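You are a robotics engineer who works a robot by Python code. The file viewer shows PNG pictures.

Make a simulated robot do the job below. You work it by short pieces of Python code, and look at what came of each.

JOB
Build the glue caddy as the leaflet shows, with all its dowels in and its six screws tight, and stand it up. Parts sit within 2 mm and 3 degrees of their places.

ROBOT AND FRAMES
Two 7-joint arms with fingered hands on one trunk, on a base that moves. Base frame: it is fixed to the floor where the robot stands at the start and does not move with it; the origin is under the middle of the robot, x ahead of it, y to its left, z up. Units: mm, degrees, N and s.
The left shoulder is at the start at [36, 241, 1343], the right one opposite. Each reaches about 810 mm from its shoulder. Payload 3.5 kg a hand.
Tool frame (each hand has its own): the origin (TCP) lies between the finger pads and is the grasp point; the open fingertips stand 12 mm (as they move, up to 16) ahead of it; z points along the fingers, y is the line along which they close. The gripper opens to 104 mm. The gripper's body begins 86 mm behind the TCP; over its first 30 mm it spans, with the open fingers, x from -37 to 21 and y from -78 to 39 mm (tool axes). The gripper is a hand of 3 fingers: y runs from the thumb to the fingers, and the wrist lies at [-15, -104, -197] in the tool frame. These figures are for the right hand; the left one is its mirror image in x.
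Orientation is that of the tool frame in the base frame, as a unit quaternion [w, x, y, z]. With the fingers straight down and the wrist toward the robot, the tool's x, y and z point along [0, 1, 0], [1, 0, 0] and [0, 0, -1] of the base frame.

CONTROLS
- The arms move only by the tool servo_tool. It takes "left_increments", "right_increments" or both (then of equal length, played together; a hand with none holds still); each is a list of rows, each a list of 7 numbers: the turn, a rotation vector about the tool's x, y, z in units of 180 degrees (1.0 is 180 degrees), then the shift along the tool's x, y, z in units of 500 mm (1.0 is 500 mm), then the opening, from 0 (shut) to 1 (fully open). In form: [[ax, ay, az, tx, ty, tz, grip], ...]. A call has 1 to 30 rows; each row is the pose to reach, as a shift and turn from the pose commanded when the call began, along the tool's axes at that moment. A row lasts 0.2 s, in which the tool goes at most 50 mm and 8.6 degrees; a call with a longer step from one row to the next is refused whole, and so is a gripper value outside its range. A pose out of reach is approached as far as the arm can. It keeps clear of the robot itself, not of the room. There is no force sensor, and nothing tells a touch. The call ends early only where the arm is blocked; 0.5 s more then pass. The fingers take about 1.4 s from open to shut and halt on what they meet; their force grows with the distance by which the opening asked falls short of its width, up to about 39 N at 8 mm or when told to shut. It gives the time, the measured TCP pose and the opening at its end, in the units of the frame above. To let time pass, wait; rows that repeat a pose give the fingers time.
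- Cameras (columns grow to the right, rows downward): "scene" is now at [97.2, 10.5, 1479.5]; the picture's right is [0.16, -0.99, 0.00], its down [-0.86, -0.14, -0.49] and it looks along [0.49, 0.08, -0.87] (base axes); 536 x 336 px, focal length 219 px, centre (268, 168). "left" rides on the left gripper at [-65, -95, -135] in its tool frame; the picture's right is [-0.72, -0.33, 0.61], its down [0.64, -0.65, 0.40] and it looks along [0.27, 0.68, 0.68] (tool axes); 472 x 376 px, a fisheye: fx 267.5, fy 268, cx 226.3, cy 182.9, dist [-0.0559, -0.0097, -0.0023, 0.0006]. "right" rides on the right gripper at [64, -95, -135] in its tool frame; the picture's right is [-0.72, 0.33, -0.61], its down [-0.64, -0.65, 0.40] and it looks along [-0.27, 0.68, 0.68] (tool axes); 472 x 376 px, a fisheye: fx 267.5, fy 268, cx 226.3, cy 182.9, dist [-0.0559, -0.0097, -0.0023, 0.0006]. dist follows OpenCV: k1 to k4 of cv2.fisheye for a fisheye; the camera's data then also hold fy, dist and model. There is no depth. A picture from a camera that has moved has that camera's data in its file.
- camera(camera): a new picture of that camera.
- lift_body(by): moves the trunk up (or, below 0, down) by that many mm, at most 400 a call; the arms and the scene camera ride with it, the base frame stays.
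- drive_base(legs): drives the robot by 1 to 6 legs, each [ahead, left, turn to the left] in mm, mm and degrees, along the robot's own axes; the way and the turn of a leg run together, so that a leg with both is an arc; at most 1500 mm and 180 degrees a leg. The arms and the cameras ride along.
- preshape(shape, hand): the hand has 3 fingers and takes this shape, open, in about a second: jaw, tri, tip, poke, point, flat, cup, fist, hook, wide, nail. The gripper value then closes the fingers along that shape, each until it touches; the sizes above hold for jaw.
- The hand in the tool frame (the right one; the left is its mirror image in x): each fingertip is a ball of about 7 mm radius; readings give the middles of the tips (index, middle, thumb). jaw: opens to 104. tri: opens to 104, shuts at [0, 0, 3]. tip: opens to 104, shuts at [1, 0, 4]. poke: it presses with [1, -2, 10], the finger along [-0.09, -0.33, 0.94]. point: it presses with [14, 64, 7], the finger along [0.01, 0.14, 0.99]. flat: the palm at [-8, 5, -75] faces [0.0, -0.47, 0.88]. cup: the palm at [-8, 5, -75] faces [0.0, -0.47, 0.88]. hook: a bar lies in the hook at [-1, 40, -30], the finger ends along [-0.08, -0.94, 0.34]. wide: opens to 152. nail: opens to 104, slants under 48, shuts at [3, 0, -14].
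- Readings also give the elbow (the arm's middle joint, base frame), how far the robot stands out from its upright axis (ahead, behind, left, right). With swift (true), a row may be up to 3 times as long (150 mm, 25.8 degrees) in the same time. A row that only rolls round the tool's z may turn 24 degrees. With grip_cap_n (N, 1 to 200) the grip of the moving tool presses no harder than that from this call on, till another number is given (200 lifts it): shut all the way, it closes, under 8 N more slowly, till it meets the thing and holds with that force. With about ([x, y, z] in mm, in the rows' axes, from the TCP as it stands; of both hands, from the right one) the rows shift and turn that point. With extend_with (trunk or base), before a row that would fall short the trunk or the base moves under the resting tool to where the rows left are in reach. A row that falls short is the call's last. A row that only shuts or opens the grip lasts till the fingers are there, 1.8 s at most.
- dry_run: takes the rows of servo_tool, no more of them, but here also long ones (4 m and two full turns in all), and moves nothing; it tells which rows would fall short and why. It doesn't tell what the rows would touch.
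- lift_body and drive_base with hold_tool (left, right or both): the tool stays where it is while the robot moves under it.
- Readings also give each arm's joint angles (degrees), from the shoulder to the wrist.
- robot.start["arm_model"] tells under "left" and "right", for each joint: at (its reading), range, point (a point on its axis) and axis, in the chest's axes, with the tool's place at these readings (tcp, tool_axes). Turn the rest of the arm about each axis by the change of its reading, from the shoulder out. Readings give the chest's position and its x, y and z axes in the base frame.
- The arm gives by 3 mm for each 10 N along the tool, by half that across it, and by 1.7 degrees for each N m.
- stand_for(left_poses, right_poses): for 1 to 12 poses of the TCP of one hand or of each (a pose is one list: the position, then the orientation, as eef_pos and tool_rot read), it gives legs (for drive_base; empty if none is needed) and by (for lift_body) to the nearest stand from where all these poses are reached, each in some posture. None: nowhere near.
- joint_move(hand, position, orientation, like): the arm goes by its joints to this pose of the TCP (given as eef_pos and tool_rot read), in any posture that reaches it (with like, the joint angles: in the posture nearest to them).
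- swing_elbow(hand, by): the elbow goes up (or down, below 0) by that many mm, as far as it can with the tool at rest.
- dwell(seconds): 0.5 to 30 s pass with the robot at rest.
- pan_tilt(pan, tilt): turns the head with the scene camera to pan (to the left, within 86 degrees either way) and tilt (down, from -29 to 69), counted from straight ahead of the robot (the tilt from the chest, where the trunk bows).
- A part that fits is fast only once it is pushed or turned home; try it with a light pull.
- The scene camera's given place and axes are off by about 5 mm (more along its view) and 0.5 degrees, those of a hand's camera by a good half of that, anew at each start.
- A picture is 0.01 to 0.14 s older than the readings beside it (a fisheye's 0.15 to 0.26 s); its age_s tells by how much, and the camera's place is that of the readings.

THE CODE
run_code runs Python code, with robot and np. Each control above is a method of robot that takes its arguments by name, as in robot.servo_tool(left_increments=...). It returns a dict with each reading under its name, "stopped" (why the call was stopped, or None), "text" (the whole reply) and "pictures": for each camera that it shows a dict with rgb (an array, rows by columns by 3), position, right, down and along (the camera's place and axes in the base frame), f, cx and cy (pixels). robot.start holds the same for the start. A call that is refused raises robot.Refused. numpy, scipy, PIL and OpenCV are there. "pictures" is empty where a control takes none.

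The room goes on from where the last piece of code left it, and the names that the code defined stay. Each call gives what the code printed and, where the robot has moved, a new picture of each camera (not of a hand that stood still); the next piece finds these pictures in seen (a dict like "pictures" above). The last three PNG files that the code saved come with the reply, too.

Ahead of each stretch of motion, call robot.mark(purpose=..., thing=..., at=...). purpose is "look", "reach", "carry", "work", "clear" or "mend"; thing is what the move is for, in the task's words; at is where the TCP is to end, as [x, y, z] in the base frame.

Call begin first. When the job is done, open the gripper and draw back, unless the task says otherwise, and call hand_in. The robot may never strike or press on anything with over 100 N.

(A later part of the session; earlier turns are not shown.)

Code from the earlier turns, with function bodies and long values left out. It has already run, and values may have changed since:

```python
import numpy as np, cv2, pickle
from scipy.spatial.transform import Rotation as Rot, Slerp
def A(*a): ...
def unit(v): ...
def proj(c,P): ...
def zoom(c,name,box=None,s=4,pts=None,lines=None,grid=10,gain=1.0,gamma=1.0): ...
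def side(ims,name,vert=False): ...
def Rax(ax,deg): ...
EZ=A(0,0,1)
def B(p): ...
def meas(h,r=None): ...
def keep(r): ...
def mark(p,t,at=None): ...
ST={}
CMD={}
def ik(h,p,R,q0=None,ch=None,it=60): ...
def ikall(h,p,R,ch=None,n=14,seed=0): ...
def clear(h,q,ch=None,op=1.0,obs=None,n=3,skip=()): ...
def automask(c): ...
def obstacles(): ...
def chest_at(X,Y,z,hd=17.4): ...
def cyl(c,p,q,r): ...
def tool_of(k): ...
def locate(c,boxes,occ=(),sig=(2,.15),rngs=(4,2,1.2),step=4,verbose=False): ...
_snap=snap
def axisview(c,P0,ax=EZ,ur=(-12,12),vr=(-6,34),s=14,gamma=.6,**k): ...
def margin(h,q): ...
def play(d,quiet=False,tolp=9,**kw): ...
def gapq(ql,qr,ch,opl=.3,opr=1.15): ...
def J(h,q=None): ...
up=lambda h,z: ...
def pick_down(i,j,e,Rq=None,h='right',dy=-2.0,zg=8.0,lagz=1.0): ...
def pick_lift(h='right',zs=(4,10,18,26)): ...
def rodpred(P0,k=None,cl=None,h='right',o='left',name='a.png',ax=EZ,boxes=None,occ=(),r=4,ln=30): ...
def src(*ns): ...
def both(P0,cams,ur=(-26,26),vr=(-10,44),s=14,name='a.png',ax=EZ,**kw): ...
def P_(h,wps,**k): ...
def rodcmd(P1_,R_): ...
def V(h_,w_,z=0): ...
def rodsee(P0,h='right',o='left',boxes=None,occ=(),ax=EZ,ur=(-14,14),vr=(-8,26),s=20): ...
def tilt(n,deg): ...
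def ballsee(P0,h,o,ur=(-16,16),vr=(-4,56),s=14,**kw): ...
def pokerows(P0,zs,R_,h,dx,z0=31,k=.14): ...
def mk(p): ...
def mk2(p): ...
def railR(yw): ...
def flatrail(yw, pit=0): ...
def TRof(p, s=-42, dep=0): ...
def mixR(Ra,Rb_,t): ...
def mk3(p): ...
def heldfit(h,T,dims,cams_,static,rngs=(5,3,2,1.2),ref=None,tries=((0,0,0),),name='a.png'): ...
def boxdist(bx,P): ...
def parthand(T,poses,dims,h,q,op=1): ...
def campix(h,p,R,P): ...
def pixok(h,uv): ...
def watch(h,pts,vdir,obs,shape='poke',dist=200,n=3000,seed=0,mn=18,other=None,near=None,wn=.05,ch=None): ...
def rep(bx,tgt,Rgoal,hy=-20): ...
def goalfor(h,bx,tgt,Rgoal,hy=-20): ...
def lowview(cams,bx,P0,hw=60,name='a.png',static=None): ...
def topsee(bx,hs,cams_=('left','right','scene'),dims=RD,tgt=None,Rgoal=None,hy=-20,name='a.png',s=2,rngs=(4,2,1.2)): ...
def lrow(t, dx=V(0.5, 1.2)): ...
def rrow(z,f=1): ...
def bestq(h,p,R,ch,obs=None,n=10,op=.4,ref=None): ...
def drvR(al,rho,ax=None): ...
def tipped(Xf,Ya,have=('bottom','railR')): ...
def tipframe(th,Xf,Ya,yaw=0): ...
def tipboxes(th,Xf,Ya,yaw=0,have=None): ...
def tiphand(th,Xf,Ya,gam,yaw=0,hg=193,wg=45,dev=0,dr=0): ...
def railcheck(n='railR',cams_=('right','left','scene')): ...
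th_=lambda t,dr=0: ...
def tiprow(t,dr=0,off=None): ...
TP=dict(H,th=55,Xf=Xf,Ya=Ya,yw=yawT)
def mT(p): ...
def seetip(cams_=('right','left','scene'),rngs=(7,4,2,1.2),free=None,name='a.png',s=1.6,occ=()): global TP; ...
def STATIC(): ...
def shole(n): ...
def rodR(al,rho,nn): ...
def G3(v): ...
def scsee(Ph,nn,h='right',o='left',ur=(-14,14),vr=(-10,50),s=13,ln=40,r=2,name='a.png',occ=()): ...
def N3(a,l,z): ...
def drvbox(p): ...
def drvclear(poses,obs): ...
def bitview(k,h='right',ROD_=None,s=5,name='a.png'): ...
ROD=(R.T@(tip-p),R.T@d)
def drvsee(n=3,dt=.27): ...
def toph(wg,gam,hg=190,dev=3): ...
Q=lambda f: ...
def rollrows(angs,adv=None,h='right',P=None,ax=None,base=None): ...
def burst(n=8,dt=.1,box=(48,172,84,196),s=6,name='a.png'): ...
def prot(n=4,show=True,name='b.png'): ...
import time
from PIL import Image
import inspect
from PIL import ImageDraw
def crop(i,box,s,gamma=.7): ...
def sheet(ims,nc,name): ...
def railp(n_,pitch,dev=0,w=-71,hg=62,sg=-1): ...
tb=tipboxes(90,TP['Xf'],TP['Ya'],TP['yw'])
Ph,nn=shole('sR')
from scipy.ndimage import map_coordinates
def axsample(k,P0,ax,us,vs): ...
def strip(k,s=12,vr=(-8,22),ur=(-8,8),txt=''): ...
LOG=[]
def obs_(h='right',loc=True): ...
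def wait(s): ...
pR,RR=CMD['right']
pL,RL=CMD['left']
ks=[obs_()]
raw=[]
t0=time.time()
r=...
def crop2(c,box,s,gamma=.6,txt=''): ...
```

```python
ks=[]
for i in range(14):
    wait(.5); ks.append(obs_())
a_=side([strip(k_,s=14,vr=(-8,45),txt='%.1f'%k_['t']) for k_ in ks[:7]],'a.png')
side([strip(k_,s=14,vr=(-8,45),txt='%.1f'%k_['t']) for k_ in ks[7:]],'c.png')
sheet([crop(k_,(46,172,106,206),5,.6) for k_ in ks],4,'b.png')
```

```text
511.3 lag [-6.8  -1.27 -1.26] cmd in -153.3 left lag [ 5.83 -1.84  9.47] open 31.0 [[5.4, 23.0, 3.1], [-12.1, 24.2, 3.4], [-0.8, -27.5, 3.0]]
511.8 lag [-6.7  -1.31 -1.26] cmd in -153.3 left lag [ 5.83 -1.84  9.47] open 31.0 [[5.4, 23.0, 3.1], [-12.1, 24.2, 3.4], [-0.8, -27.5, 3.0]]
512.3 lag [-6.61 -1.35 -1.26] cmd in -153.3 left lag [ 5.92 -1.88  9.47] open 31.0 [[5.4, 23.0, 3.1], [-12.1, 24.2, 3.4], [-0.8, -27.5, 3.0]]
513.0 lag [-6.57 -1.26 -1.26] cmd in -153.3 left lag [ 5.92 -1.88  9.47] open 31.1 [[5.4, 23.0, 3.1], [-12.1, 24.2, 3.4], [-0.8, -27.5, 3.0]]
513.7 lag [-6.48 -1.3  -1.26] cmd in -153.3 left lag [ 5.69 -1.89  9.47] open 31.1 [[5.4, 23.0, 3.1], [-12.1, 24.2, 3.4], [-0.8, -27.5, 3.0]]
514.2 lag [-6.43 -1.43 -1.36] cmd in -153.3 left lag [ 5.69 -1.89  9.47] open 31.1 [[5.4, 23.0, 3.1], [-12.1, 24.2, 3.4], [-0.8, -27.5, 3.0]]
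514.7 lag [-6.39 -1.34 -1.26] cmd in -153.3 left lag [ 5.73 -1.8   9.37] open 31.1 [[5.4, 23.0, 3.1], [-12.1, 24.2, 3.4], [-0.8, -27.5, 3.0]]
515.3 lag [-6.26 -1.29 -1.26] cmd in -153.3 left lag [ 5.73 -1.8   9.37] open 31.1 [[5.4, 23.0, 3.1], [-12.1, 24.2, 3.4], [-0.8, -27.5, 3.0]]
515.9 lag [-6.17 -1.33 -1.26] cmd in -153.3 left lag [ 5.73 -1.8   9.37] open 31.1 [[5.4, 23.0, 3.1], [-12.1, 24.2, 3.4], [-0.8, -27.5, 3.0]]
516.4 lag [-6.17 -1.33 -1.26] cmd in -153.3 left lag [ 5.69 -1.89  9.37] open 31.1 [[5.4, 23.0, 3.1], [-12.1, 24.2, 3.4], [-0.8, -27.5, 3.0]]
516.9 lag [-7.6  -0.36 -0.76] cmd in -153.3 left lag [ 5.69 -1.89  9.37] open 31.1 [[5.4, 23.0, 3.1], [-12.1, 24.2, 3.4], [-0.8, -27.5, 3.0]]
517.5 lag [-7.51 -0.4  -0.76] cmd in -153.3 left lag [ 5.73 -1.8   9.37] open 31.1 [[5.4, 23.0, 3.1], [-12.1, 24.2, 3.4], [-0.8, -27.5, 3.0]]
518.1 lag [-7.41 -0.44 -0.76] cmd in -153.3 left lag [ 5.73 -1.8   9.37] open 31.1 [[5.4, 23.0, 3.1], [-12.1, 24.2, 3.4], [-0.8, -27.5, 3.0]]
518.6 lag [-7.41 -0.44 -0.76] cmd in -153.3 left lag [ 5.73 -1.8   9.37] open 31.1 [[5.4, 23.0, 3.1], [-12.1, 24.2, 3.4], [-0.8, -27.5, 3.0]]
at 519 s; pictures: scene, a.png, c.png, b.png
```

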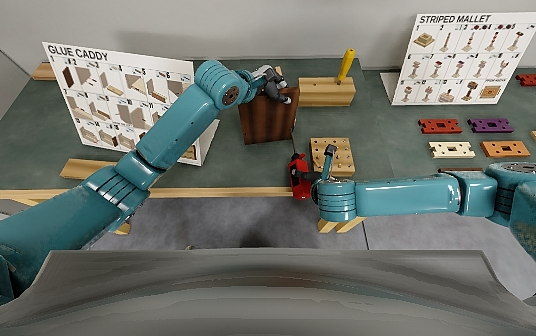

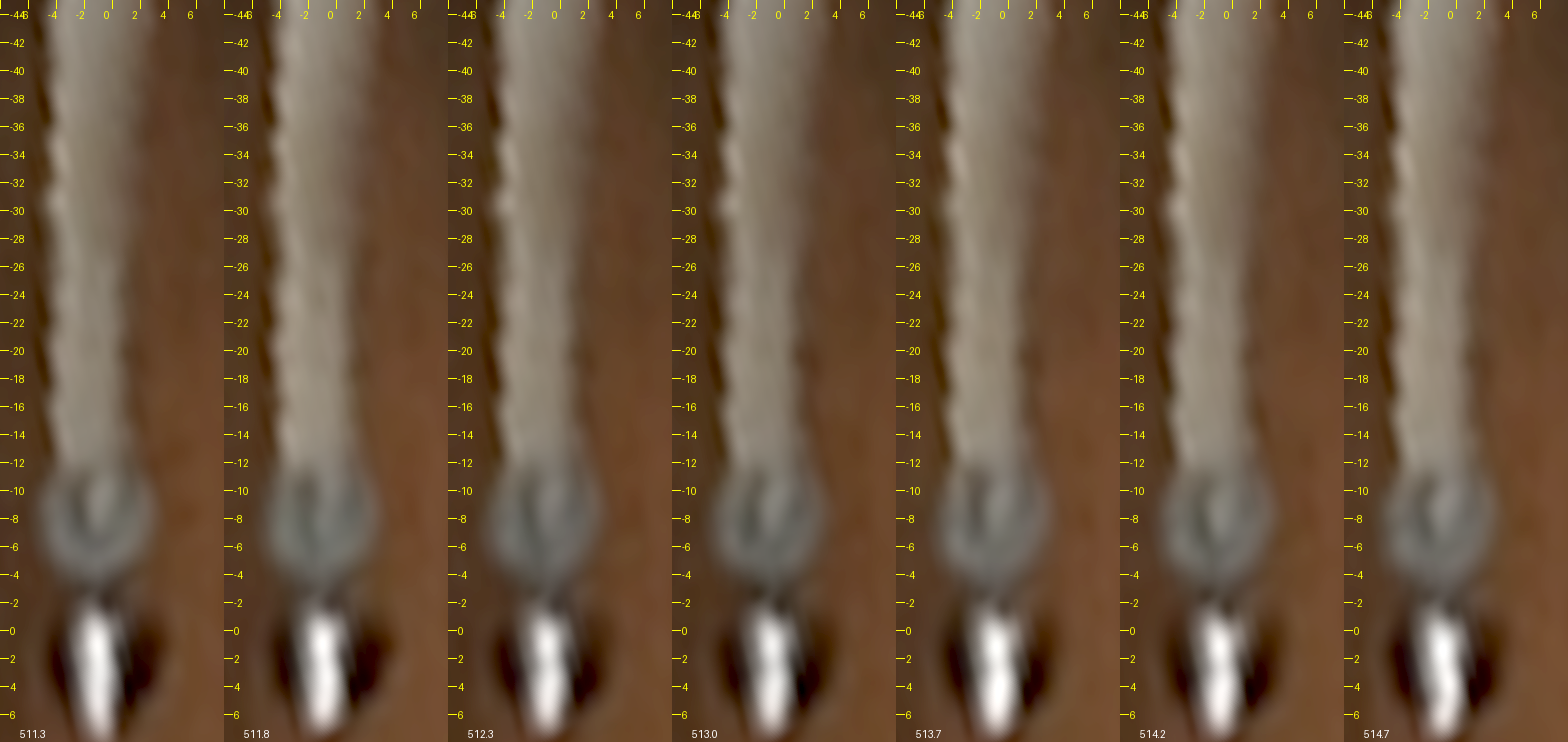

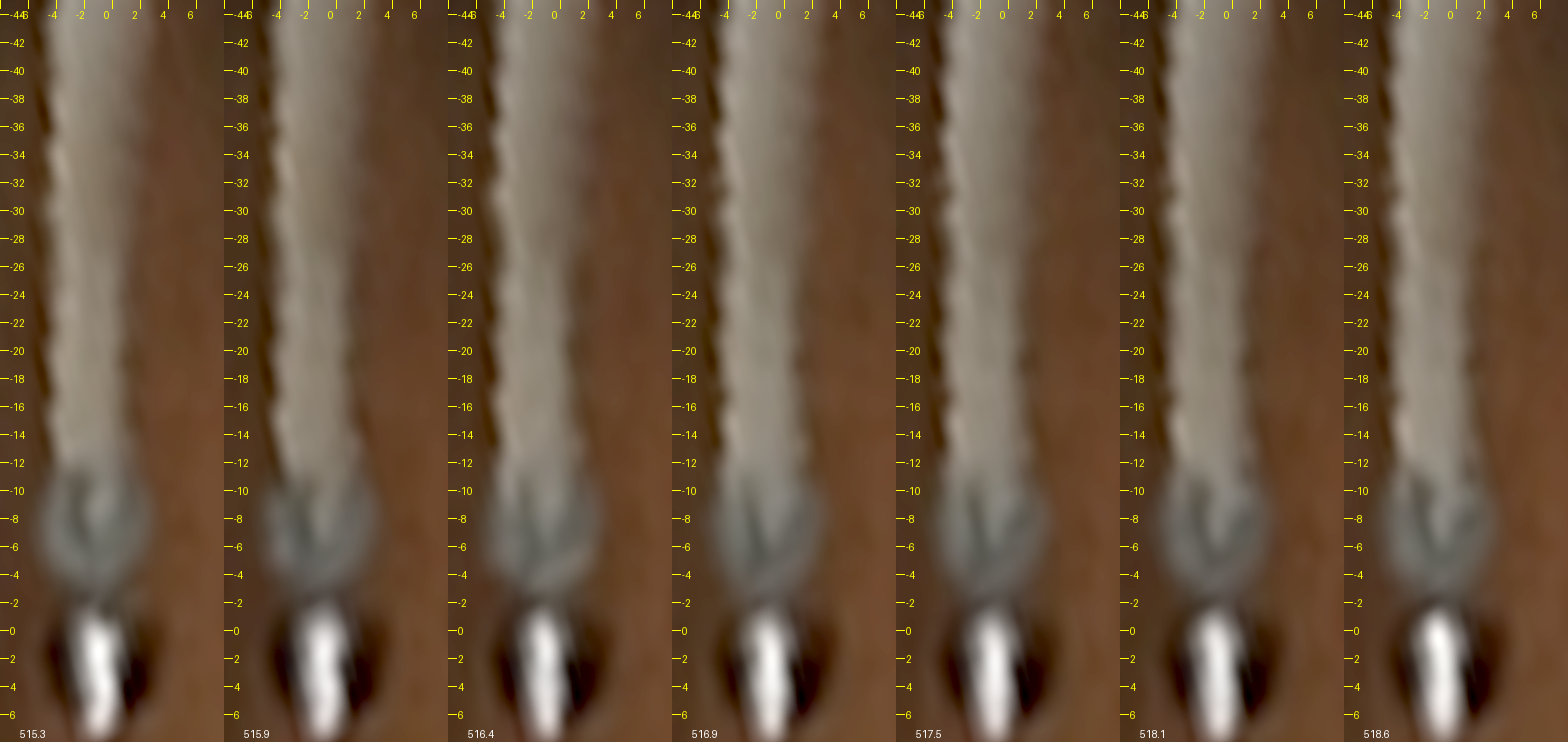

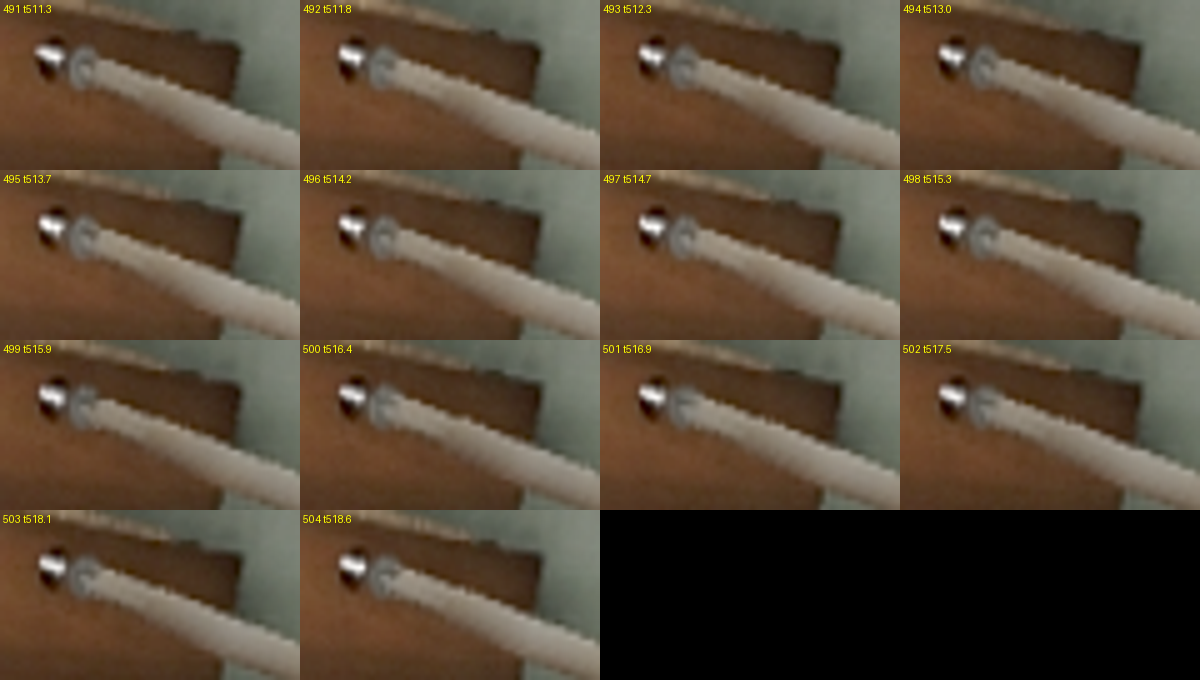

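```python
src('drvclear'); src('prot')
pR,RR=CMD['right']
q=A(ST['r']['right_joint angles'])
for sgn in (1,-1):
    qq=q.copy()
    for a_ in range(0,91,10):
        p_,R_,_=rollrows([sgn*a_])[0]; qq,ep,ea=ik('right',p_,R_,qq)
        cl_=clear('right',qq,None,.3,[o for o in obstacles() if o.name not in('red',)]+[tb[0]],n=3)[:2]
        print(sgn*a_,round(ep,1),round(margin('right',qq)),qq.round(),cl_,gapq(A(ST['r']['left_joint angles']),qq,None,.2,.3)[0])
```

```text
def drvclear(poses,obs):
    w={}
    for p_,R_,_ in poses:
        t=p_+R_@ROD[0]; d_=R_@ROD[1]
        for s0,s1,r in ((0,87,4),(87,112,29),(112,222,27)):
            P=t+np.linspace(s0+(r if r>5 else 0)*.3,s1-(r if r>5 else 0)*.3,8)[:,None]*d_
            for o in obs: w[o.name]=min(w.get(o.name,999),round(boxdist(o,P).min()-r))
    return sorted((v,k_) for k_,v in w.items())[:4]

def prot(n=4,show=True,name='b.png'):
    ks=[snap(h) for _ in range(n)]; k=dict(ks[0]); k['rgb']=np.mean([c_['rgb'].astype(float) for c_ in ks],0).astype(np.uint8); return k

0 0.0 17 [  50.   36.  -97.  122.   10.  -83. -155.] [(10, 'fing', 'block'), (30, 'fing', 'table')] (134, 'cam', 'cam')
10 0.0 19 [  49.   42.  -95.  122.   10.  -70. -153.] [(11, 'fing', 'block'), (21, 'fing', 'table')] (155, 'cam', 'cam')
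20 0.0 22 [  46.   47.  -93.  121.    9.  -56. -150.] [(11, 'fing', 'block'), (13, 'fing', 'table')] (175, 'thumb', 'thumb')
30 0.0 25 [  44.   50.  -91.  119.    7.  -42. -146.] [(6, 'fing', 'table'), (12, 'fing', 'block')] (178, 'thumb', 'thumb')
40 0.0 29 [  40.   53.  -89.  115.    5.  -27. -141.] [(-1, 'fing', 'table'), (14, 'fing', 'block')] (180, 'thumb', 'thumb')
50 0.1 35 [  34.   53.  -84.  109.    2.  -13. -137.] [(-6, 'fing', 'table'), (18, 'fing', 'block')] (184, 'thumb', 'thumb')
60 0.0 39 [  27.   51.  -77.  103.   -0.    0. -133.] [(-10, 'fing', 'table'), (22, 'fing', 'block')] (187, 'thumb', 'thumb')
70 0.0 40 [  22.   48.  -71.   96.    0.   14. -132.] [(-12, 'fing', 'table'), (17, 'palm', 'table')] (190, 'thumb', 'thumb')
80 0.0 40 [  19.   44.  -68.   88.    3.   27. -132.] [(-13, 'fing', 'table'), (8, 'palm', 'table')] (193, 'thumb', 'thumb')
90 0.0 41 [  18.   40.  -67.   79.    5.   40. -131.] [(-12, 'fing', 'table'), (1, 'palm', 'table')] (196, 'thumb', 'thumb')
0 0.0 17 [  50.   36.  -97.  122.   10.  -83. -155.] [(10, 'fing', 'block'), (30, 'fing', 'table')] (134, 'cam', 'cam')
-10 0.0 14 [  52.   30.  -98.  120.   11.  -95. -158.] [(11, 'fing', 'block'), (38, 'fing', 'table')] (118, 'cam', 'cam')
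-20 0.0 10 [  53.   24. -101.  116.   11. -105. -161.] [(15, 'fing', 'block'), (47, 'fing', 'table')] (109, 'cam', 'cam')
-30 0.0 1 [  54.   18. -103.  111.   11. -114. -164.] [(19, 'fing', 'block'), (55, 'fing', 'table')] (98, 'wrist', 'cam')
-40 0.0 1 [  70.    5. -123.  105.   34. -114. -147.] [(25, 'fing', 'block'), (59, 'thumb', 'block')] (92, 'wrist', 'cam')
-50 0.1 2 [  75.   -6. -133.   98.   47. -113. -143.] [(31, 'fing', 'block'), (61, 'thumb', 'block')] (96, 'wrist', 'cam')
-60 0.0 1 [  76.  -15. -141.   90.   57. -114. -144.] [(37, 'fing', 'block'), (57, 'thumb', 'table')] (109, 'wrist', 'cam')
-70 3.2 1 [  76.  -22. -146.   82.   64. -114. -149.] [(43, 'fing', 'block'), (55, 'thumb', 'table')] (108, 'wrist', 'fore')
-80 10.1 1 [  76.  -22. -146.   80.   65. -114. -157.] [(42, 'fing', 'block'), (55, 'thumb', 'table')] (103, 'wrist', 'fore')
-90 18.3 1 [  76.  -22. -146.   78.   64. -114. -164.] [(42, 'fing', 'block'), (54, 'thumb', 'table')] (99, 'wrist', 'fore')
at 519 s; pictures: none, as the robot has not moved
```

```python
BASE=(CMD['right'][0]-nn*2,CMD['right'][1])
def anglag(h='right'):
    return G3(np.degrees(Rot.from_matrix(meas(h)[1]@CMD[h][1].T).as_rotvec()))
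mark('work','screw',BASE[0])
ks=[LOG[-1][2]]; print('ang',anglag())
for seq in ([-6,-13,-19,-25],[-19,-13,-6,0],[6,12,17,22],[17,12,6,0]):
    play({'right':rollrows(seq,base=BASE)},quiet=True); wait(.5); ks.append(obs_()); print('   at',seq[-1],'ang',anglag())
side([strip(k_,s=14,vr=(-8,45),txt='%.1f'%k_['t']) for k_ in ks],'a.png')
sheet([crop(k_,(36,160,176,240),4,.6) for k_ in ks],3,'b.png')
```

```text
ang [-0.32  0.45  0.29]
520.2 lag [-4.24 -0.36  0.79] cmd in -155.3 left lag [ 5.6  -1.85  9.37] open 31.0 [[5.4, 23.0, 3.1], [-12.1, 24.2, 3.4], [0.1, -27.9, 3.5]]
   at -25 ang [-0.35  0.19  0.03]
521.9 lag [-3.78 -1.94  0.74] cmd in -155.3 left lag [ 5.6  -1.85  9.27] open 30.7 [[4.9, 21.7, 4.0], [-12.1, 24.3, 2.5], [-1.0, -27.6, 3.9]]
   at 0 ang [-0.52  0.29 -0.1 ]
523.6 lag [-2.92 -2.35 -0.03] cmd in -155.3 left lag [ 5.6  -1.85  9.17] open 30.7 [[4.9, 21.7, 4.0], [-11.5, 23.8, 3.8], [-1.0, -27.6, 3.9]]
   at 22 ang [-0.73  0.31 -0.08]
525.3 lag [-3.6  -2.02  0.04] cmd in -155.3 left lag [ 5.64 -1.76  9.17] open 30.9 [[4.9, 21.7, 4.0], [-10.9, 23.8, 3.7], [-1.0, -27.6, 3.9]]
   at 0 ang [-0.27  0.3  -0.37]
at 525 s; pictures: scene, a.png, b.png
```

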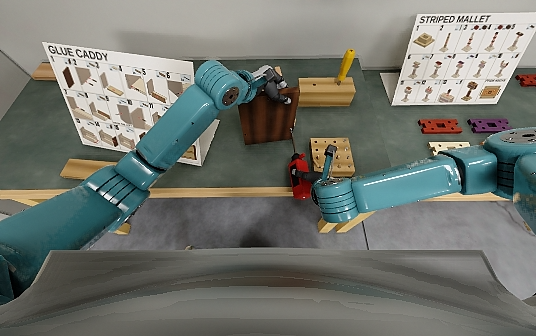

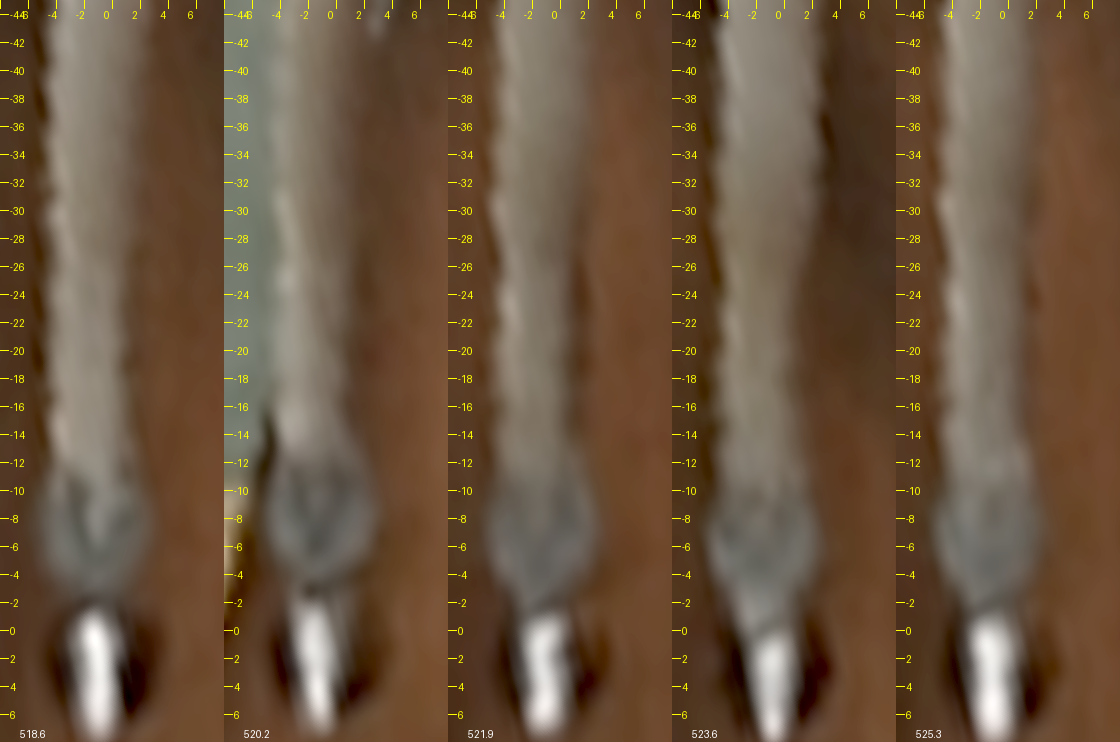

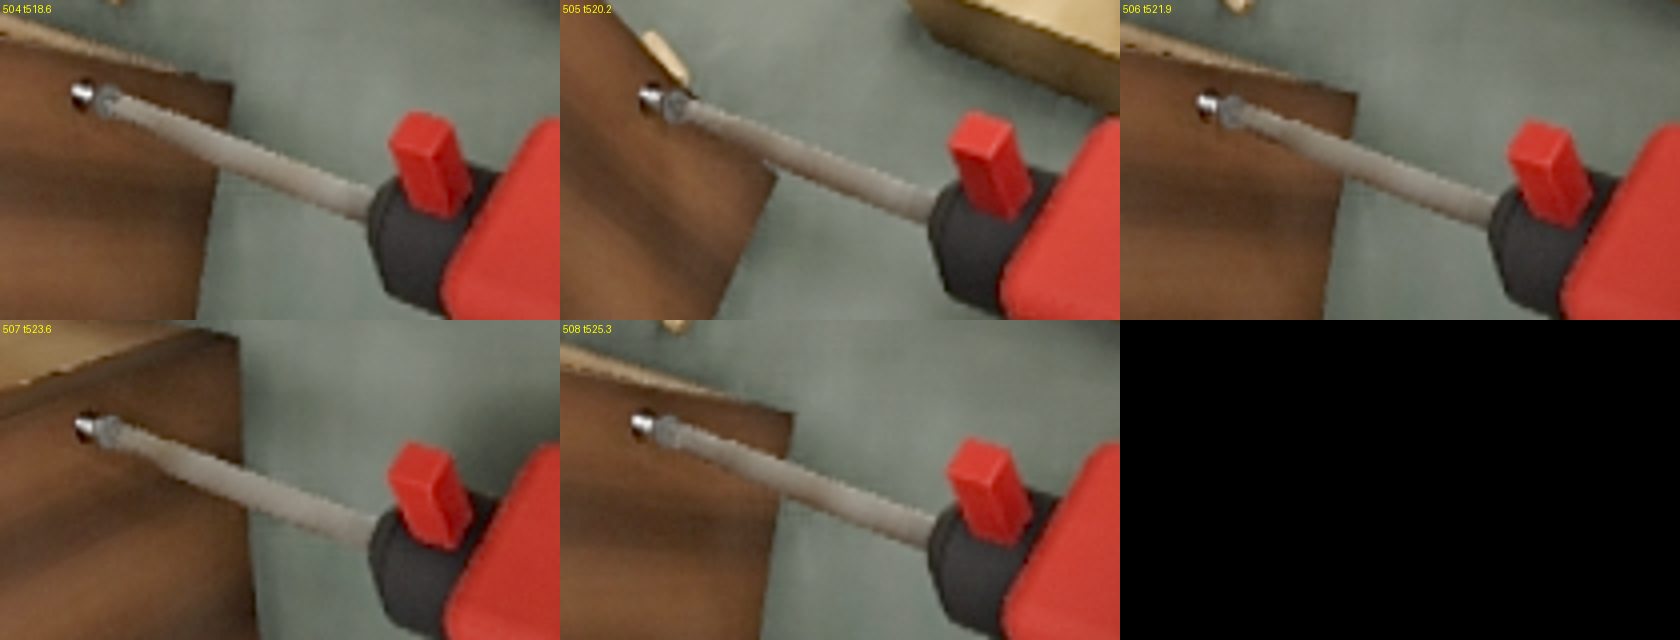

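```python
mark('work','screw',BASE[0]+nn*3)
ks=[LOG[-2][2]]; ADV=0.; cur=0
def stroke(cur,lo,hi,a0,a1,step=8.2):
    n1=int(np.ceil(abs(cur-lo)/step)); n2=int(np.ceil((hi-lo)/step))
    an=list(np.linspace(cur,lo,n1+1)[1:])+list(np.linspace(lo,hi,n2+1)[1:]); ad=[a0]*n1+list(np.linspace(a0,a1,n2+1)[1:])
    return an,ad
for i in range(3):
    an,ad=stroke(cur,-25,22,ADV+(.5 if i==0 else 0),ADV+1.); ADV+=1; cur=22
    play({'right':rollrows(an,ad,base=BASE)},quiet=True); ks.append(obs_()); print('   ang',anglag())
side([strip(k_,s=14,vr=(-8,30),txt='%.1f'%k_['t']) for k_ in ks],'a.png')
sheet([crop(k_,(36,160,176,240),4,.6) for k_ in ks],2,'b.png')
```

```text
527.7 lag [-4.37 -2.15 -1.53] cmd in -154.3 left lag [ 5.78 -1.71  8.97] open 30.9 [[4.3, 23.6, 3.6], [-10.9, 23.8, 3.7], [-1.0, -27.6, 3.9]]
   ang [-0.52  0.23  0.11]
530.7 lag [-4.78 -0.33 -0.63] cmd in -153.3 left lag [ 5.97 -1.03  7.37] open 30.9 [[4.3, 23.6, 3.6], [-10.9, 23.8, 3.7], [-0.8, -27.9, 2.6]]
   ang [-0.52  0.19 -0.04]
533.5 lag [-3.46 -1.26 -1.33] cmd in -152.3 left lag [ 6.1  -0.98  7.07] open 30.9 [[4.8, 21.9, 4.0], [-10.9, 23.8, 3.7], [-0.5, -28.1, 3.4]]
   ang [-0.74  0.26  0.16]
at 533 s; pictures: scene, right, a.png, b.png
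```

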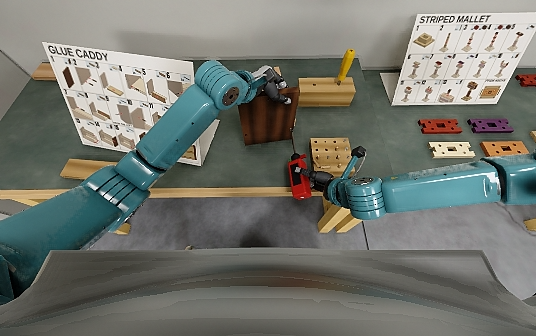

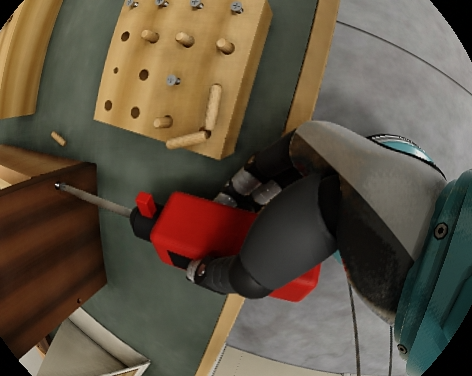

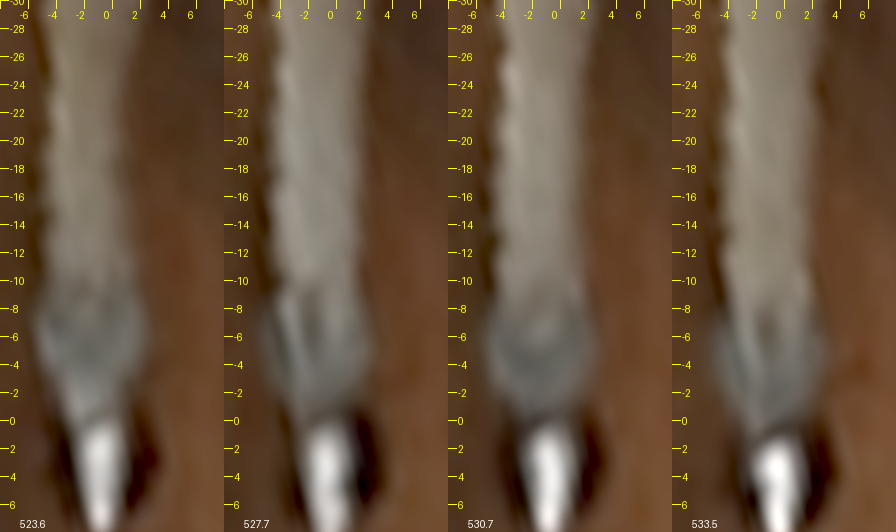

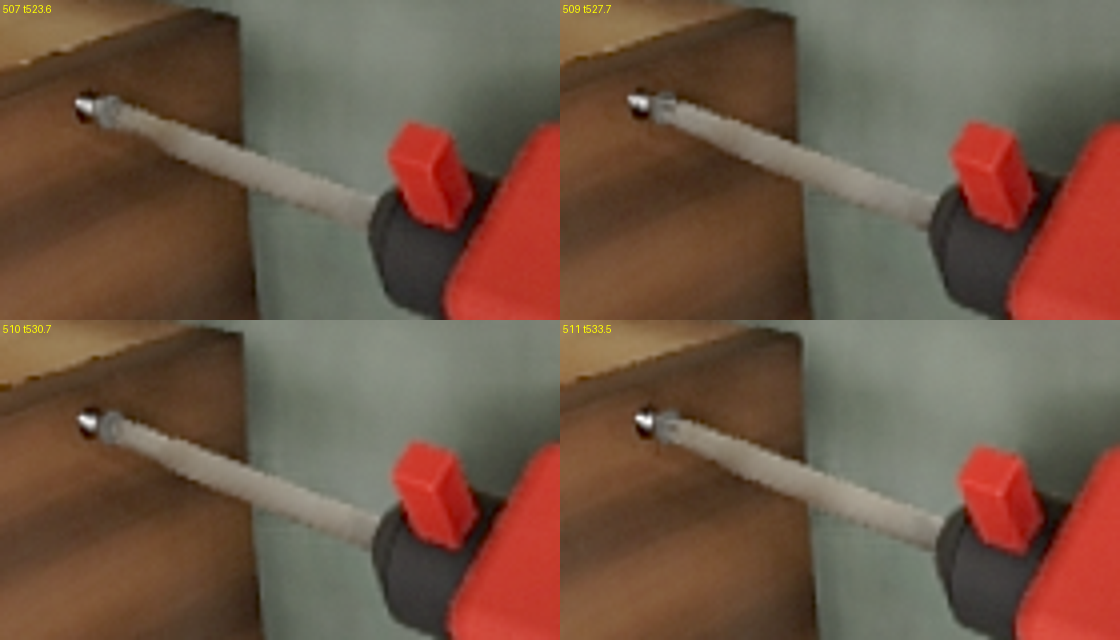

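```python
def strokes(n,lo=-26,hi=24,per=.25,look=2,step=8.4,vr=(-10,22)):
    global ADV,cur
    ks=[]; an=[]; ad=[]
    for i in range(n):
        a_,d_=stroke(cur,lo,hi,ADV,ADV+per,step); ADV+=per; cur=hi; an+=a_; ad+=d_
        if (i+1)%look==0 or i==n-1:
            play({'right':rollrows(an,ad,base=BASE)},quiet=True,tolp=14); an=[]; ad=[]
            ks.append(obs_()); print('   ang',anglag())
    return ks
mark('work','screw',BASE[0]+nn*5.5)
ks=[LOG[-1][2]]+strokes(10)
side([strip(k_,s=14,vr=(-10,22),txt='%.1f'%k_['t']) for k_ in ks],'a.png')
sheet([crop(k_,(36,160,176,240),4,.6) for k_ in ks],3,'b.png')
```

```text
538.8 lag [-2.49 -3.16  0.81] cmd in -151.8 left lag [ 6.42 -1.01  6.97] open 31.1 [[5.5, 23.8, 3.5], [-10.9, 23.8, 3.7], [-0.5, -28.1, 3.4]]
   ang [-0.65  0.37 -0.03]
544.0 lag [-2.73 -1.85  0.31] cmd in -151.3 left lag [ 5.65 -1.    7.67] open 32.0 [[6.3, 22.7, 4.0], [-11.0, 25.4, 3.4], [0.4, -26.6, 3.9]]
   ang [-0.34  0.34 -0.18]
549.2 lag [-1.66 -2.   -1.29] cmd in -150.8 left lag [ 5.26 -1.15  7.27] open 31.6 [[5.0, 23.2, 4.9], [-11.0, 23.8, 4.7], [0.4, -26.6, 3.9]]
   ang [-0.42  0.08 -0.22]
554.7 lag [-1.03 -3.16  0.81] cmd in -150.3 left lag [ 6.47 -1.14  7.47] open 31.6 [[5.0, 23.2, 4.9], [-11.0, 23.8, 4.7], [0.4, -26.6, 3.9]]
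   ang [-0.12 -0.05  0.  ]
560.1 lag [-1.08 -0.41  1.11] cmd in -149.8 left lag [ 6.38 -1.1   7.17] open 31.6 [[5.0, 23.2, 4.9], [-11.0, 23.8, 4.7], [-1.2, -27.4, 3.8]]
   ang [-0.17  0.17 -0.05]
at 560 s; pictures: scene, right, a.png, b.png
```

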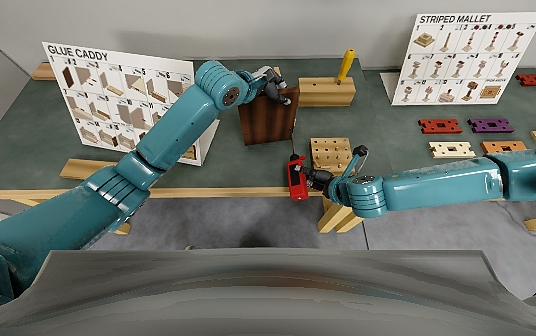

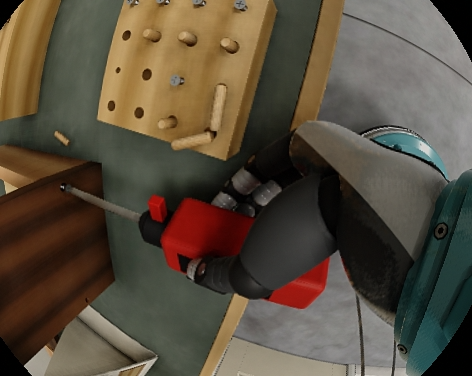

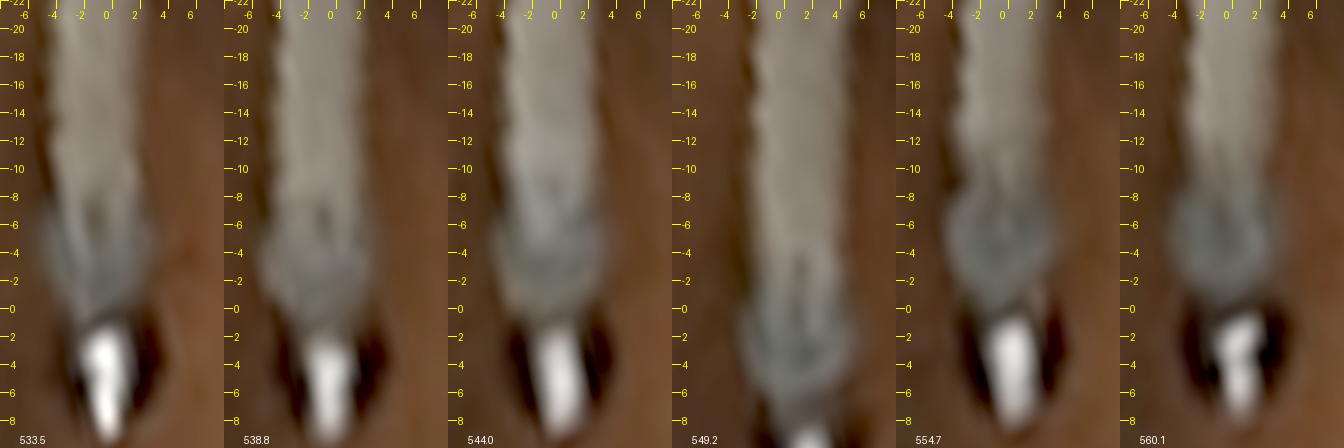

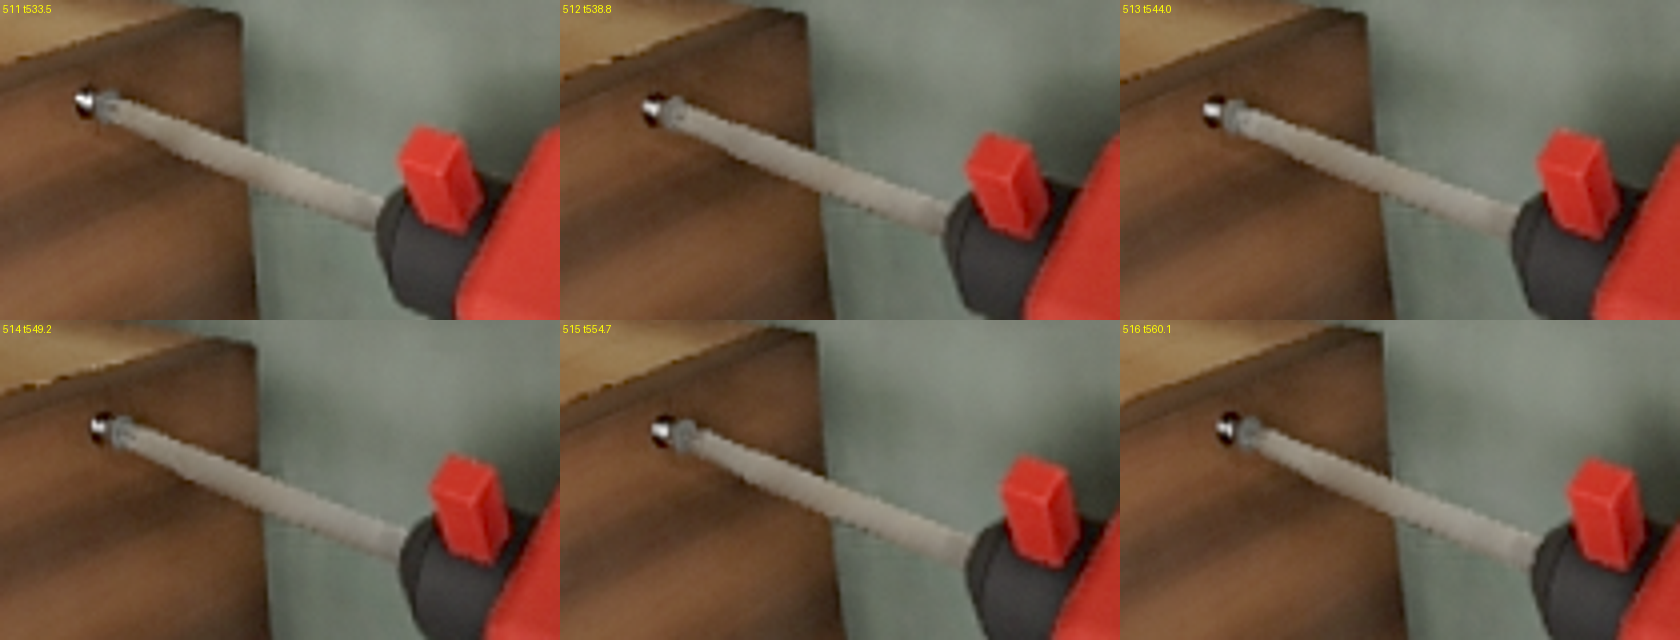

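```python
def axR(phi,nn):
    ly=np.cross(EZ,nn); y=-(np.cos(np.radians(phi))*EZ-np.sin(np.radians(phi))*ly); return np.stack([np.cross(y,nn),y,nn],1)
def railp2(Xf,Ya,yw,n_,pitch,dev=0,w=-71,hg=62,sg=-1):
    o,a,b,n=tipframe(90,Xf,Ya,yw); z=-a*np.cos(np.radians(pitch))+n*np.sin(np.radians(pitch)); y=sg*b
    R=np.stack([np.cross(y,z),y,z],1)@Rax((1,0,0),dev)
    return o+a*hg+b*w+n*n_-R[:,2]*3,R
def rollrange(P,nn_,ch,q0,obs,phi0=45,mn=6):
    best=None
    q,ep,ea=ik('right',P,axR(phi0,nn_),q0,ch)
    if ep>1 or ea>1 or margin('right',q)<mn:
        s_=ikall('right',P,axR(phi0,nn_),ch=ch,n=5)
        if not s_: return None
        q=sorted(s_,key=lambda x:-x[0])[0][1]
    out=[]
    for sg in (-1,1):
        qq=q.copy(); ph=phi0
        while abs(ph-phi0)<150:
            q2,ep,ea=ik('right',P,axR(ph+sg*15,nn_),qq,ch,it=25)
            if ep>1 or ea>1 or margin('right',q2)<mn or clear('right',q2,ch,.3,obs,n=2)[0][0]<0: break
            qq=q2; ph+=sg*15
        out.append(ph)
    return out,q
qR=A(ST['r']['right_joint angles']); tabl=[o for o in obstacles() if o.name in('table',)]
t0=time.time(); RES=[]
for Xf in (457,320):
  o,a,b,n=tipframe(90,Xf,-426,6.6); P=o+a*58+b*-71-n*157
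  for dX in (-750,-650,-550):
    for Y in (-550,-400,-250):
      for hd in (10,-15,-40):
        ch=chest_at(Xf+dX,Y,1230,hd); r_=rollrange(P,n,ch,qR,tabl)
        if r_: RES.append((Xf,Xf+dX,Y,hd,r_[0],r_[1].round()))
print(time.time()-t0)
for r_ in RES: print(r_[:5],r_[5])
```

```text
7.739140748977661
(457, -293, -550, 10, [-15, 105]) [ 46.   1. -70.  66.  -2. -24. -84.]
(457, -293, -400, 10, [-90, 135]) [ 49.  25. -73.  80.  11. -16. -87.]
(457, -293, -400, -15, [45, 45]) [ 62. -14. -94.  36. -38.  10. -30.]
(457, -293, -250, 10, [-105, 120]) [ 60.  43. -88.  77.  26.   4. -89.]
(457, -293, -250, -15, [-45, 45]) [  74.   -9. -136.   24.   42.   32.  -68.]
(457, -193, -550, 10, [-45, 150]) [ 36.  10. -74.  91. -15. -38. -76.]
(457, -193, -550, -15, [30, 90]) [ 41. -14. -83.  66.   4. -23. -97.]
(457, -193, -400, 10, [-90, 195]) [ 36.  35. -70. 103.  -7. -26. -76.]
(457, -193, -400, -15, [-45, 120]) [  52.    8.  -87.   79.   23.  -15. -102.]
(457, -193, -250, 10, [-105, 195]) [ 36.  55. -67. 100.   4.  -5. -80.]
(457, -193, -250, -15, [-105, 105]) [  73.   20. -111.   74.   48.    8. -105.]
(457, -93, -550, 10, [-45, 150]) [ 26.  16. -80. 107. -28. -48. -71.]
(457, -93, -550, -15, [0, 150]) [ 31.  -1. -87.  91. -10. -35. -89.]
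(457, -93, -550, -40, [45, 45]) [   1.  -22.  -65.   75. -153.   38.    4.]
(457, -93, -400, 10, [-45, 195]) [ 24.  43. -73. 119. -26. -34. -65.]
(457, -93, -400, -15, [-105, 195]) [ 41.  21. -85. 102.   5. -24. -94.]
(457, -93, -400, -40, [-30, 105]) [  56.   -3. -103.   81.   39.  -12. -117.]
(457, -93, -250, 10, [-90, 195]) [  8.  63. -49. 116. -28.  -8. -57.]
(457, -93, -250, -15, [-105, 195]) [  57.   39.  -95.   98.   28.   -3. -103.]
(457, -93, -250, -40, [-105, 45]) [  85.   -6. -138.   70.   67.   25. -108.]
(320, -430, -550, 10, [-15, 105]) [ 46.   1. -70.  66.  -2. -24. -84.]
(320, -430, -400, 10, [-90, 135]) [ 49.  25. -73.  80.  11. -16. -87.]
(320, -430, -400, -15, [45, 45]) [ 62. -14. -94.  36. -38.  10. -30.]
(320, -430, -250, 10, [-105, 120]) [ 60.  43. -88.  77.  26.   4. -89.]
(320, -430, -250, -15, [-45, 45]) [  74.   -9. -136.   24.   42.   32.  -68.]
(320, -330, -550, 10, [-45, 150]) [ 36.  10. -74.  91. -15. -38. -76.]
(320, -330, -550, -15, [30, 90]) [ 41. -14. -83.  66.   4. -23. -97.]
(320, -330, -400, 10, [-90, 195]) [ 36.  35. -70. 103.  -7. -26. -76.]
(320, -330, -400, -15, [-45, 120]) [  52.    8.  -87.   79.   23.  -15. -102.]
(320, -330, -250, 10, [-105, 195]) [ 36.  55. -67. 100.   4.  -5. -80.]
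(320, -330, -250, -15, [-105, 105]) [  73.   20. -111.   74.   48.    8. -105.]
(320, -230, -550, 10, [-45, 150]) [ 26.  16. -80. 107. -28. -48. -71.]
(320, -230, -550, -15, [0, 150]) [ 31.  -1. -87.  91. -10. -35. -89.]
(320, -230, -550, -40, [45, 45]) [   1.  -22.  -65.   75. -153.   38.    4.]
(320, -230, -400, 10, [-45, 195]) [ 24.  43. -73. 119. -26. -34. -65.]
(320, -230, -400, -15, [-105, 195]) [ 41.  21. -85. 102.   5. -24. -94.]
(320, -230, -400, -40, [-30, 105]) [  56.   -3. -103.   81.   39.  -12. -117.]
(320, -230, -250, 10, [-90, 195]) [  8.  63. -49. 116. -28.  -8. -57.]
(320, -230, -250, -15, [-105, 195]) [  57.   39.  -95.   98.   28.   -3. -103.]
(320, -230, -250, -40, [-105, 45]) [  85.   -6. -138.   70.   67.   25. -108.]
at 560 s; pictures: none, as the robot has not moved
```

```python
cams=seetip(name=None); Ph,nn=shole('sR'); print(B(Ph))
tb=tipboxes(90,TP['Xf'],TP['Ya'],TP['yw'])
obsL=[o for o in obstacles() if o.name not in('red','table')]+[tb[0]]
qL=A(ST['r']['left_joint angles'])
t0=time.time(); RES=[]
P=Ph-nn*157
for X in (-60,-20,20,60):
  for Y in (-580,-500,-420):
    for hd in (8,-4,-16):
      for z in (1230,1290):
        ch=chest_at(X,Y,z,hd); best=None
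        for n_ in (120,160,200):
            for pitch in (0,20):
                for dev in (-10,0):
                    p,R=railp(n_,pitch,dev); q,ep,ea=ik('left',p,R,A([56,32,-48,45,98,-64,-80.]),ch,it=25); m=margin('left',q)
                    if ep>1 or ea>1 or m<12: continue
                    cl_=clear('left',q,ch,.3,obsL,n=3)[0]; sc=min(m,cl_[0])
                    if best is None or sc>best[0]: best=(round(sc),n_,pitch,dev,round(m),cl_,q)
        if best is None or best[0]<12: continue
        r_=rollrange(P,nn,ch,A([31,10,-85,100,-10,-35,-89.]),tabl)
        if r_: RES.append((X,Y,hd,z,r_[0],r_[1].round(),best))
print(time.time()-t0)
for r_ in RES: print(r_[:5],r_[6][:6])
```

```text
th=89.60(0.10) Xf=457.13(0.25) Ya=-426.76(0.17) yw=8.75(0.10)
resid [(517, 321, 0.13), (518, 268, 0.17), (519, 173, 0.14)]
[ 467.93 -496.93  858.3 ]
14.323955535888672
(-60, -580, 8, 1230, [-45, 165]) (14, 120, 0, -10, 31, (14, 'cam', 'side'))
(-60, -580, -4, 1230, [-30, 165]) (27, 160, 0, -10, 34, (27, 'fing', 'rack'))
(-60, -580, -4, 1290, [-15, 135]) (20, 200, 20, 0, 27, (20, 'fing', 'rack'))
(-60, -580, -16, 1230, [0, 150]) (29, 200, 0, -10, 29, (32, 'fing', 'rack'))
(-60, -580, -16, 1290, [0, 120]) (29, 200, 20, -10, 46, (29, 'fing', 'rack'))
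(-60, -500, 8, 1230, [-45, 195]) (14, 120, 0, -10, 26, (14, 'cam', 'side'))
(-60, -500, -4, 1230, [-60, 195]) (20, 200, 20, 0, 51, (20, 'fing', 'rack'))
(-60, -500, -4, 1290, [-60, 150]) (18, 200, 20, 0, 18, (20, 'fing', 'rack'))
(-60, -500, -16, 1230, [-45, 180]) (22, 200, 0, 0, 36, (22, 'fing', 'rack'))
(-60, -500, -16, 1290, [-45, 135]) (20, 160, 0, -10, 36, (20, 'fore', 'leaf'))
(-60, -420, 8, 1230, [-60, 195]) (17, 160, 20, -10, 28, (17, 'cam', 'side'))
(-60, -420, -4, 1230, [-60, 195]) (20, 200, 20, 0, 40, (20, 'fing', 'rack'))
(-60, -420, -4, 1290, [-105, 165]) (17, 160, 20, -10, 37, (17, 'cam', 'side'))
(-60, -420, -16, 1230, [-90, 195]) (22, 200, 0, 0, 26, (22, 'fing', 'rack'))
(-60, -420, -16, 1290, [-90, 135]) (20, 200, 20, 0, 45, (20, 'fing', 'rack'))
(-20, -580, 8, 1230, [-45, 165]) (27, 160, 0, -10, 31, (27, 'fing', 'rack'))
(-20, -580, 8, 1290, [-45, 135]) (16, 200, 20, 0, 16, (20, 'fing', 'rack'))
(-20, -580, -4, 1230, [-30, 165]) (25, 200, 0, -10, 34, (25, 'fore', 'leaf'))
(-20, -580, -4, 1290, [-30, 135]) (27, 160, 0, -10, 35, (27, 'fing', 'rack'))
(-20, -580, -16, 1230, [-15, 165]) (22, 200, 0, 0, 52, (22, 'fing', 'rack'))
(-20, -580, -16, 1290, [-15, 135]) (32, 200, 0, -10, 32, (32, 'fing', 'rack'))
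(-20, -500, 8, 1230, [-45, 195]) (20, 200, 20, 0, 41, (20, 'fing', 'rack'))
(-20, -500, 8, 1290, [-90, 180]) (17, 160, 20, -10, 40, (17, 'cam', 'side'))
(-20, -500, -4, 1230, [-60, 195]) (22, 200, 0, 0, 35, (22, 'fing', 'rack'))
(-20, -500, -4, 1290, [-75, 165]) (20, 200, 20, 0, 51, (20, 'fing', 'rack'))
(-20, -500, -16, 1290, [-60, 150]) (22, 200, 0, 0, 39, (22, 'fing', 'rack'))
(-20, -420, 8, 1230, [-60, 195]) (20, 200, 20, 0, 27, (20, 'fing', 'rack'))
(-20, -420, 8, 1290, [-90, 195]) (17, 160, 20, -10, 26, (17, 'cam', 'side'))
(-20, -420, -4, 1290, [-105, 195]) (20, 200, 20, 0, 40, (20, 'fing', 'rack'))
(-20, -420, -16, 1290, [-105, 165]) (22, 200, 0, 0, 29, (22, 'fing', 'rack'))
(20, -580, 8, 1230, [-45, 165]) (23, 200, 0, -10, 31, (23, 'fore', 'leaf'))
(20, -580, 8, 1290, [-45, 135]) (27, 160, 0, -10, 30, (27, 'fing', 'rack'))
(20, -580, -4, 1230, [-45, 180]) (14, 120, 0, 0, 55, (14, 'cam', 'side'))
(20, -580, -4, 1290, [-45, 150]) (27, 200, 0, -10, 35, (27, 'fore', 'leaf'))
(20, -580, -16, 1230, [-30, 180]) (17, 200, 20, 0, 48, (17, 'fore', 'leaf'))
(20, -580, -16, 1290, [-30, 135]) (22, 200, 0, 0, 60, (22, 'fing', 'rack'))
(20, -500, 8, 1230, [-45, 195]) (22, 200, 0, 0, 26, (22, 'fing', 'rack'))
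(20, -500, 8, 1290, [-90, 180]) (20, 160, 0, -10, 26, (20, 'fore', 'leaf'))
(20, -500, -4, 1290, [-105, 180]) (22, 200, 0, 0, 36, (22, 'fing', 'rack'))
(20, -500, -16, 1290, [-75, 165]) (12, 200, 0, 0, 60, (12, 'fore', 'leaf'))
(20, -420, 8, 1290, [-90, 195]) (20, 200, 20, 0, 26, (20, 'fing', 'rack'))
(20, -420, -4, 1290, [-105, 195]) (16, 200, 0, 0, 16, (22, 'fing', 'rack'))
(60, -580, 8, 1290, [-60, 165]) (27, 200, 0, -10, 31, (27, 'fore', 'leaf'))
(60, -580, -4, 1290, [-45, 150]) (19, 200, 0, 0, 57, (19, 'fore', 'leaf'))
(60, -580, -16, 1230, [-45, 195]) (20, 200, 20, 0, 38, (20, 'fing', 'rack'))
(60, -580, -16, 1290, [-45, 150]) (22, 200, 0, 0, 59, (22, 'fing', 'rack'))
(60, -500, 8, 1290, [-90, 180]) (22, 200, 0, 0, 28, (22, 'fing', 'rack'))
(60, -500, -16, 1290, [-105, 180]) (12, 200, 0, 0, 67, (12, 'fore', 'leaf'))
at 560 s; pictures: none, as the robot has not moved
```

```python
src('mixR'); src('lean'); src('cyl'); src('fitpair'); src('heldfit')
k=LOG[-1][2]
c=_snap('right'); automask(c); k=locate(c,STATIC(),sig=(2.5,.3),rngs=(7,4,2,1.2))
p,R=tool_of(k)
def drvlines(k,ROD_,roll=0,h='right'):
    p,R=tool_of(k) if '_p0' in k else meas(h); t=p+R@ROD_[0]; d=R@ROD_[1]; y=unit(R[:,1]-d*(R[:,1]@d)); y=Rax(d,roll)@y; x=np.cross(y,d)
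    L=cyl(k,t,t+d*87,3.2)+cyl(k,t+d*87,t+d*112,13)
    cs=[t+d*s+x*a*22+y*b*16.5 for s in (112,222) for a,b in((1,1),(1,-1),(-1,-1),(-1,1))]
    for i in range(4): L+=[np.linspace(cs[i],cs[(i+1)%4],6),np.linspace(cs[4+i],cs[4+(i+1)%4],6),np.linspace(cs[i],cs[i+4],10)]
    return L
R2=(ROD[0]+ROD[1]*13,ROD[1])
zoom(k,'a.png',(40,150,360,340),4,lines=drvlines(k,R2),gamma=.7)
print(np.round(R.T@(Ph-p),1))
```

```text
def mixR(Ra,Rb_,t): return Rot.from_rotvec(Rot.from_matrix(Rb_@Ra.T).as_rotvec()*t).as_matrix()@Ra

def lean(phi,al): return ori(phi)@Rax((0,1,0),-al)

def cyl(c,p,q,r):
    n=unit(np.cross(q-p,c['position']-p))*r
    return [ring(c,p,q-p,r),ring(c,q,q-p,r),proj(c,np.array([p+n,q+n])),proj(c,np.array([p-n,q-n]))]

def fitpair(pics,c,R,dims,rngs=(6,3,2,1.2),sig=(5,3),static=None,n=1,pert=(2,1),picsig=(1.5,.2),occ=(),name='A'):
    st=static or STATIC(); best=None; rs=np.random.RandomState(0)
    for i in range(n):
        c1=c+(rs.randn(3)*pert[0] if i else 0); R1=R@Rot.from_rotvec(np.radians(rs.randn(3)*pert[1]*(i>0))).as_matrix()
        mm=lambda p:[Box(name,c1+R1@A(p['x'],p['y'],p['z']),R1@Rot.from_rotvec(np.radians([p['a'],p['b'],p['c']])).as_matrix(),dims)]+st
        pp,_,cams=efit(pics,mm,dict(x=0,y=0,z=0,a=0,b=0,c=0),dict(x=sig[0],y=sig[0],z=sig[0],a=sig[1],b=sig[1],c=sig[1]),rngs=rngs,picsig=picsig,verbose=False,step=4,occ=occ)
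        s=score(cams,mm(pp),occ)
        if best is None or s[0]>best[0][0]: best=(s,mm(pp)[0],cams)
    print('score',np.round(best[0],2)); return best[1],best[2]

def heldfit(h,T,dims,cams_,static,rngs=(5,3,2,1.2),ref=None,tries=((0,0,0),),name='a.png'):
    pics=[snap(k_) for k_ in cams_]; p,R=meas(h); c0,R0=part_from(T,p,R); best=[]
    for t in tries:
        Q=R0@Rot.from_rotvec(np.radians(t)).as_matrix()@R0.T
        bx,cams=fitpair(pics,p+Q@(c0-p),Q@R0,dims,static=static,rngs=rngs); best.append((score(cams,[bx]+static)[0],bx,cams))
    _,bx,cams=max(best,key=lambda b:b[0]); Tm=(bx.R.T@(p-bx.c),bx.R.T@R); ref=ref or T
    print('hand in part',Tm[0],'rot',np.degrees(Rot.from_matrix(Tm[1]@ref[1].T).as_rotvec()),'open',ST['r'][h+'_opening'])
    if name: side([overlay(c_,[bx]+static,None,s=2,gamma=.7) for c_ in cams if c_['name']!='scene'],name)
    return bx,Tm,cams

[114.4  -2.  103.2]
at 560 s; pictures: a.png
```

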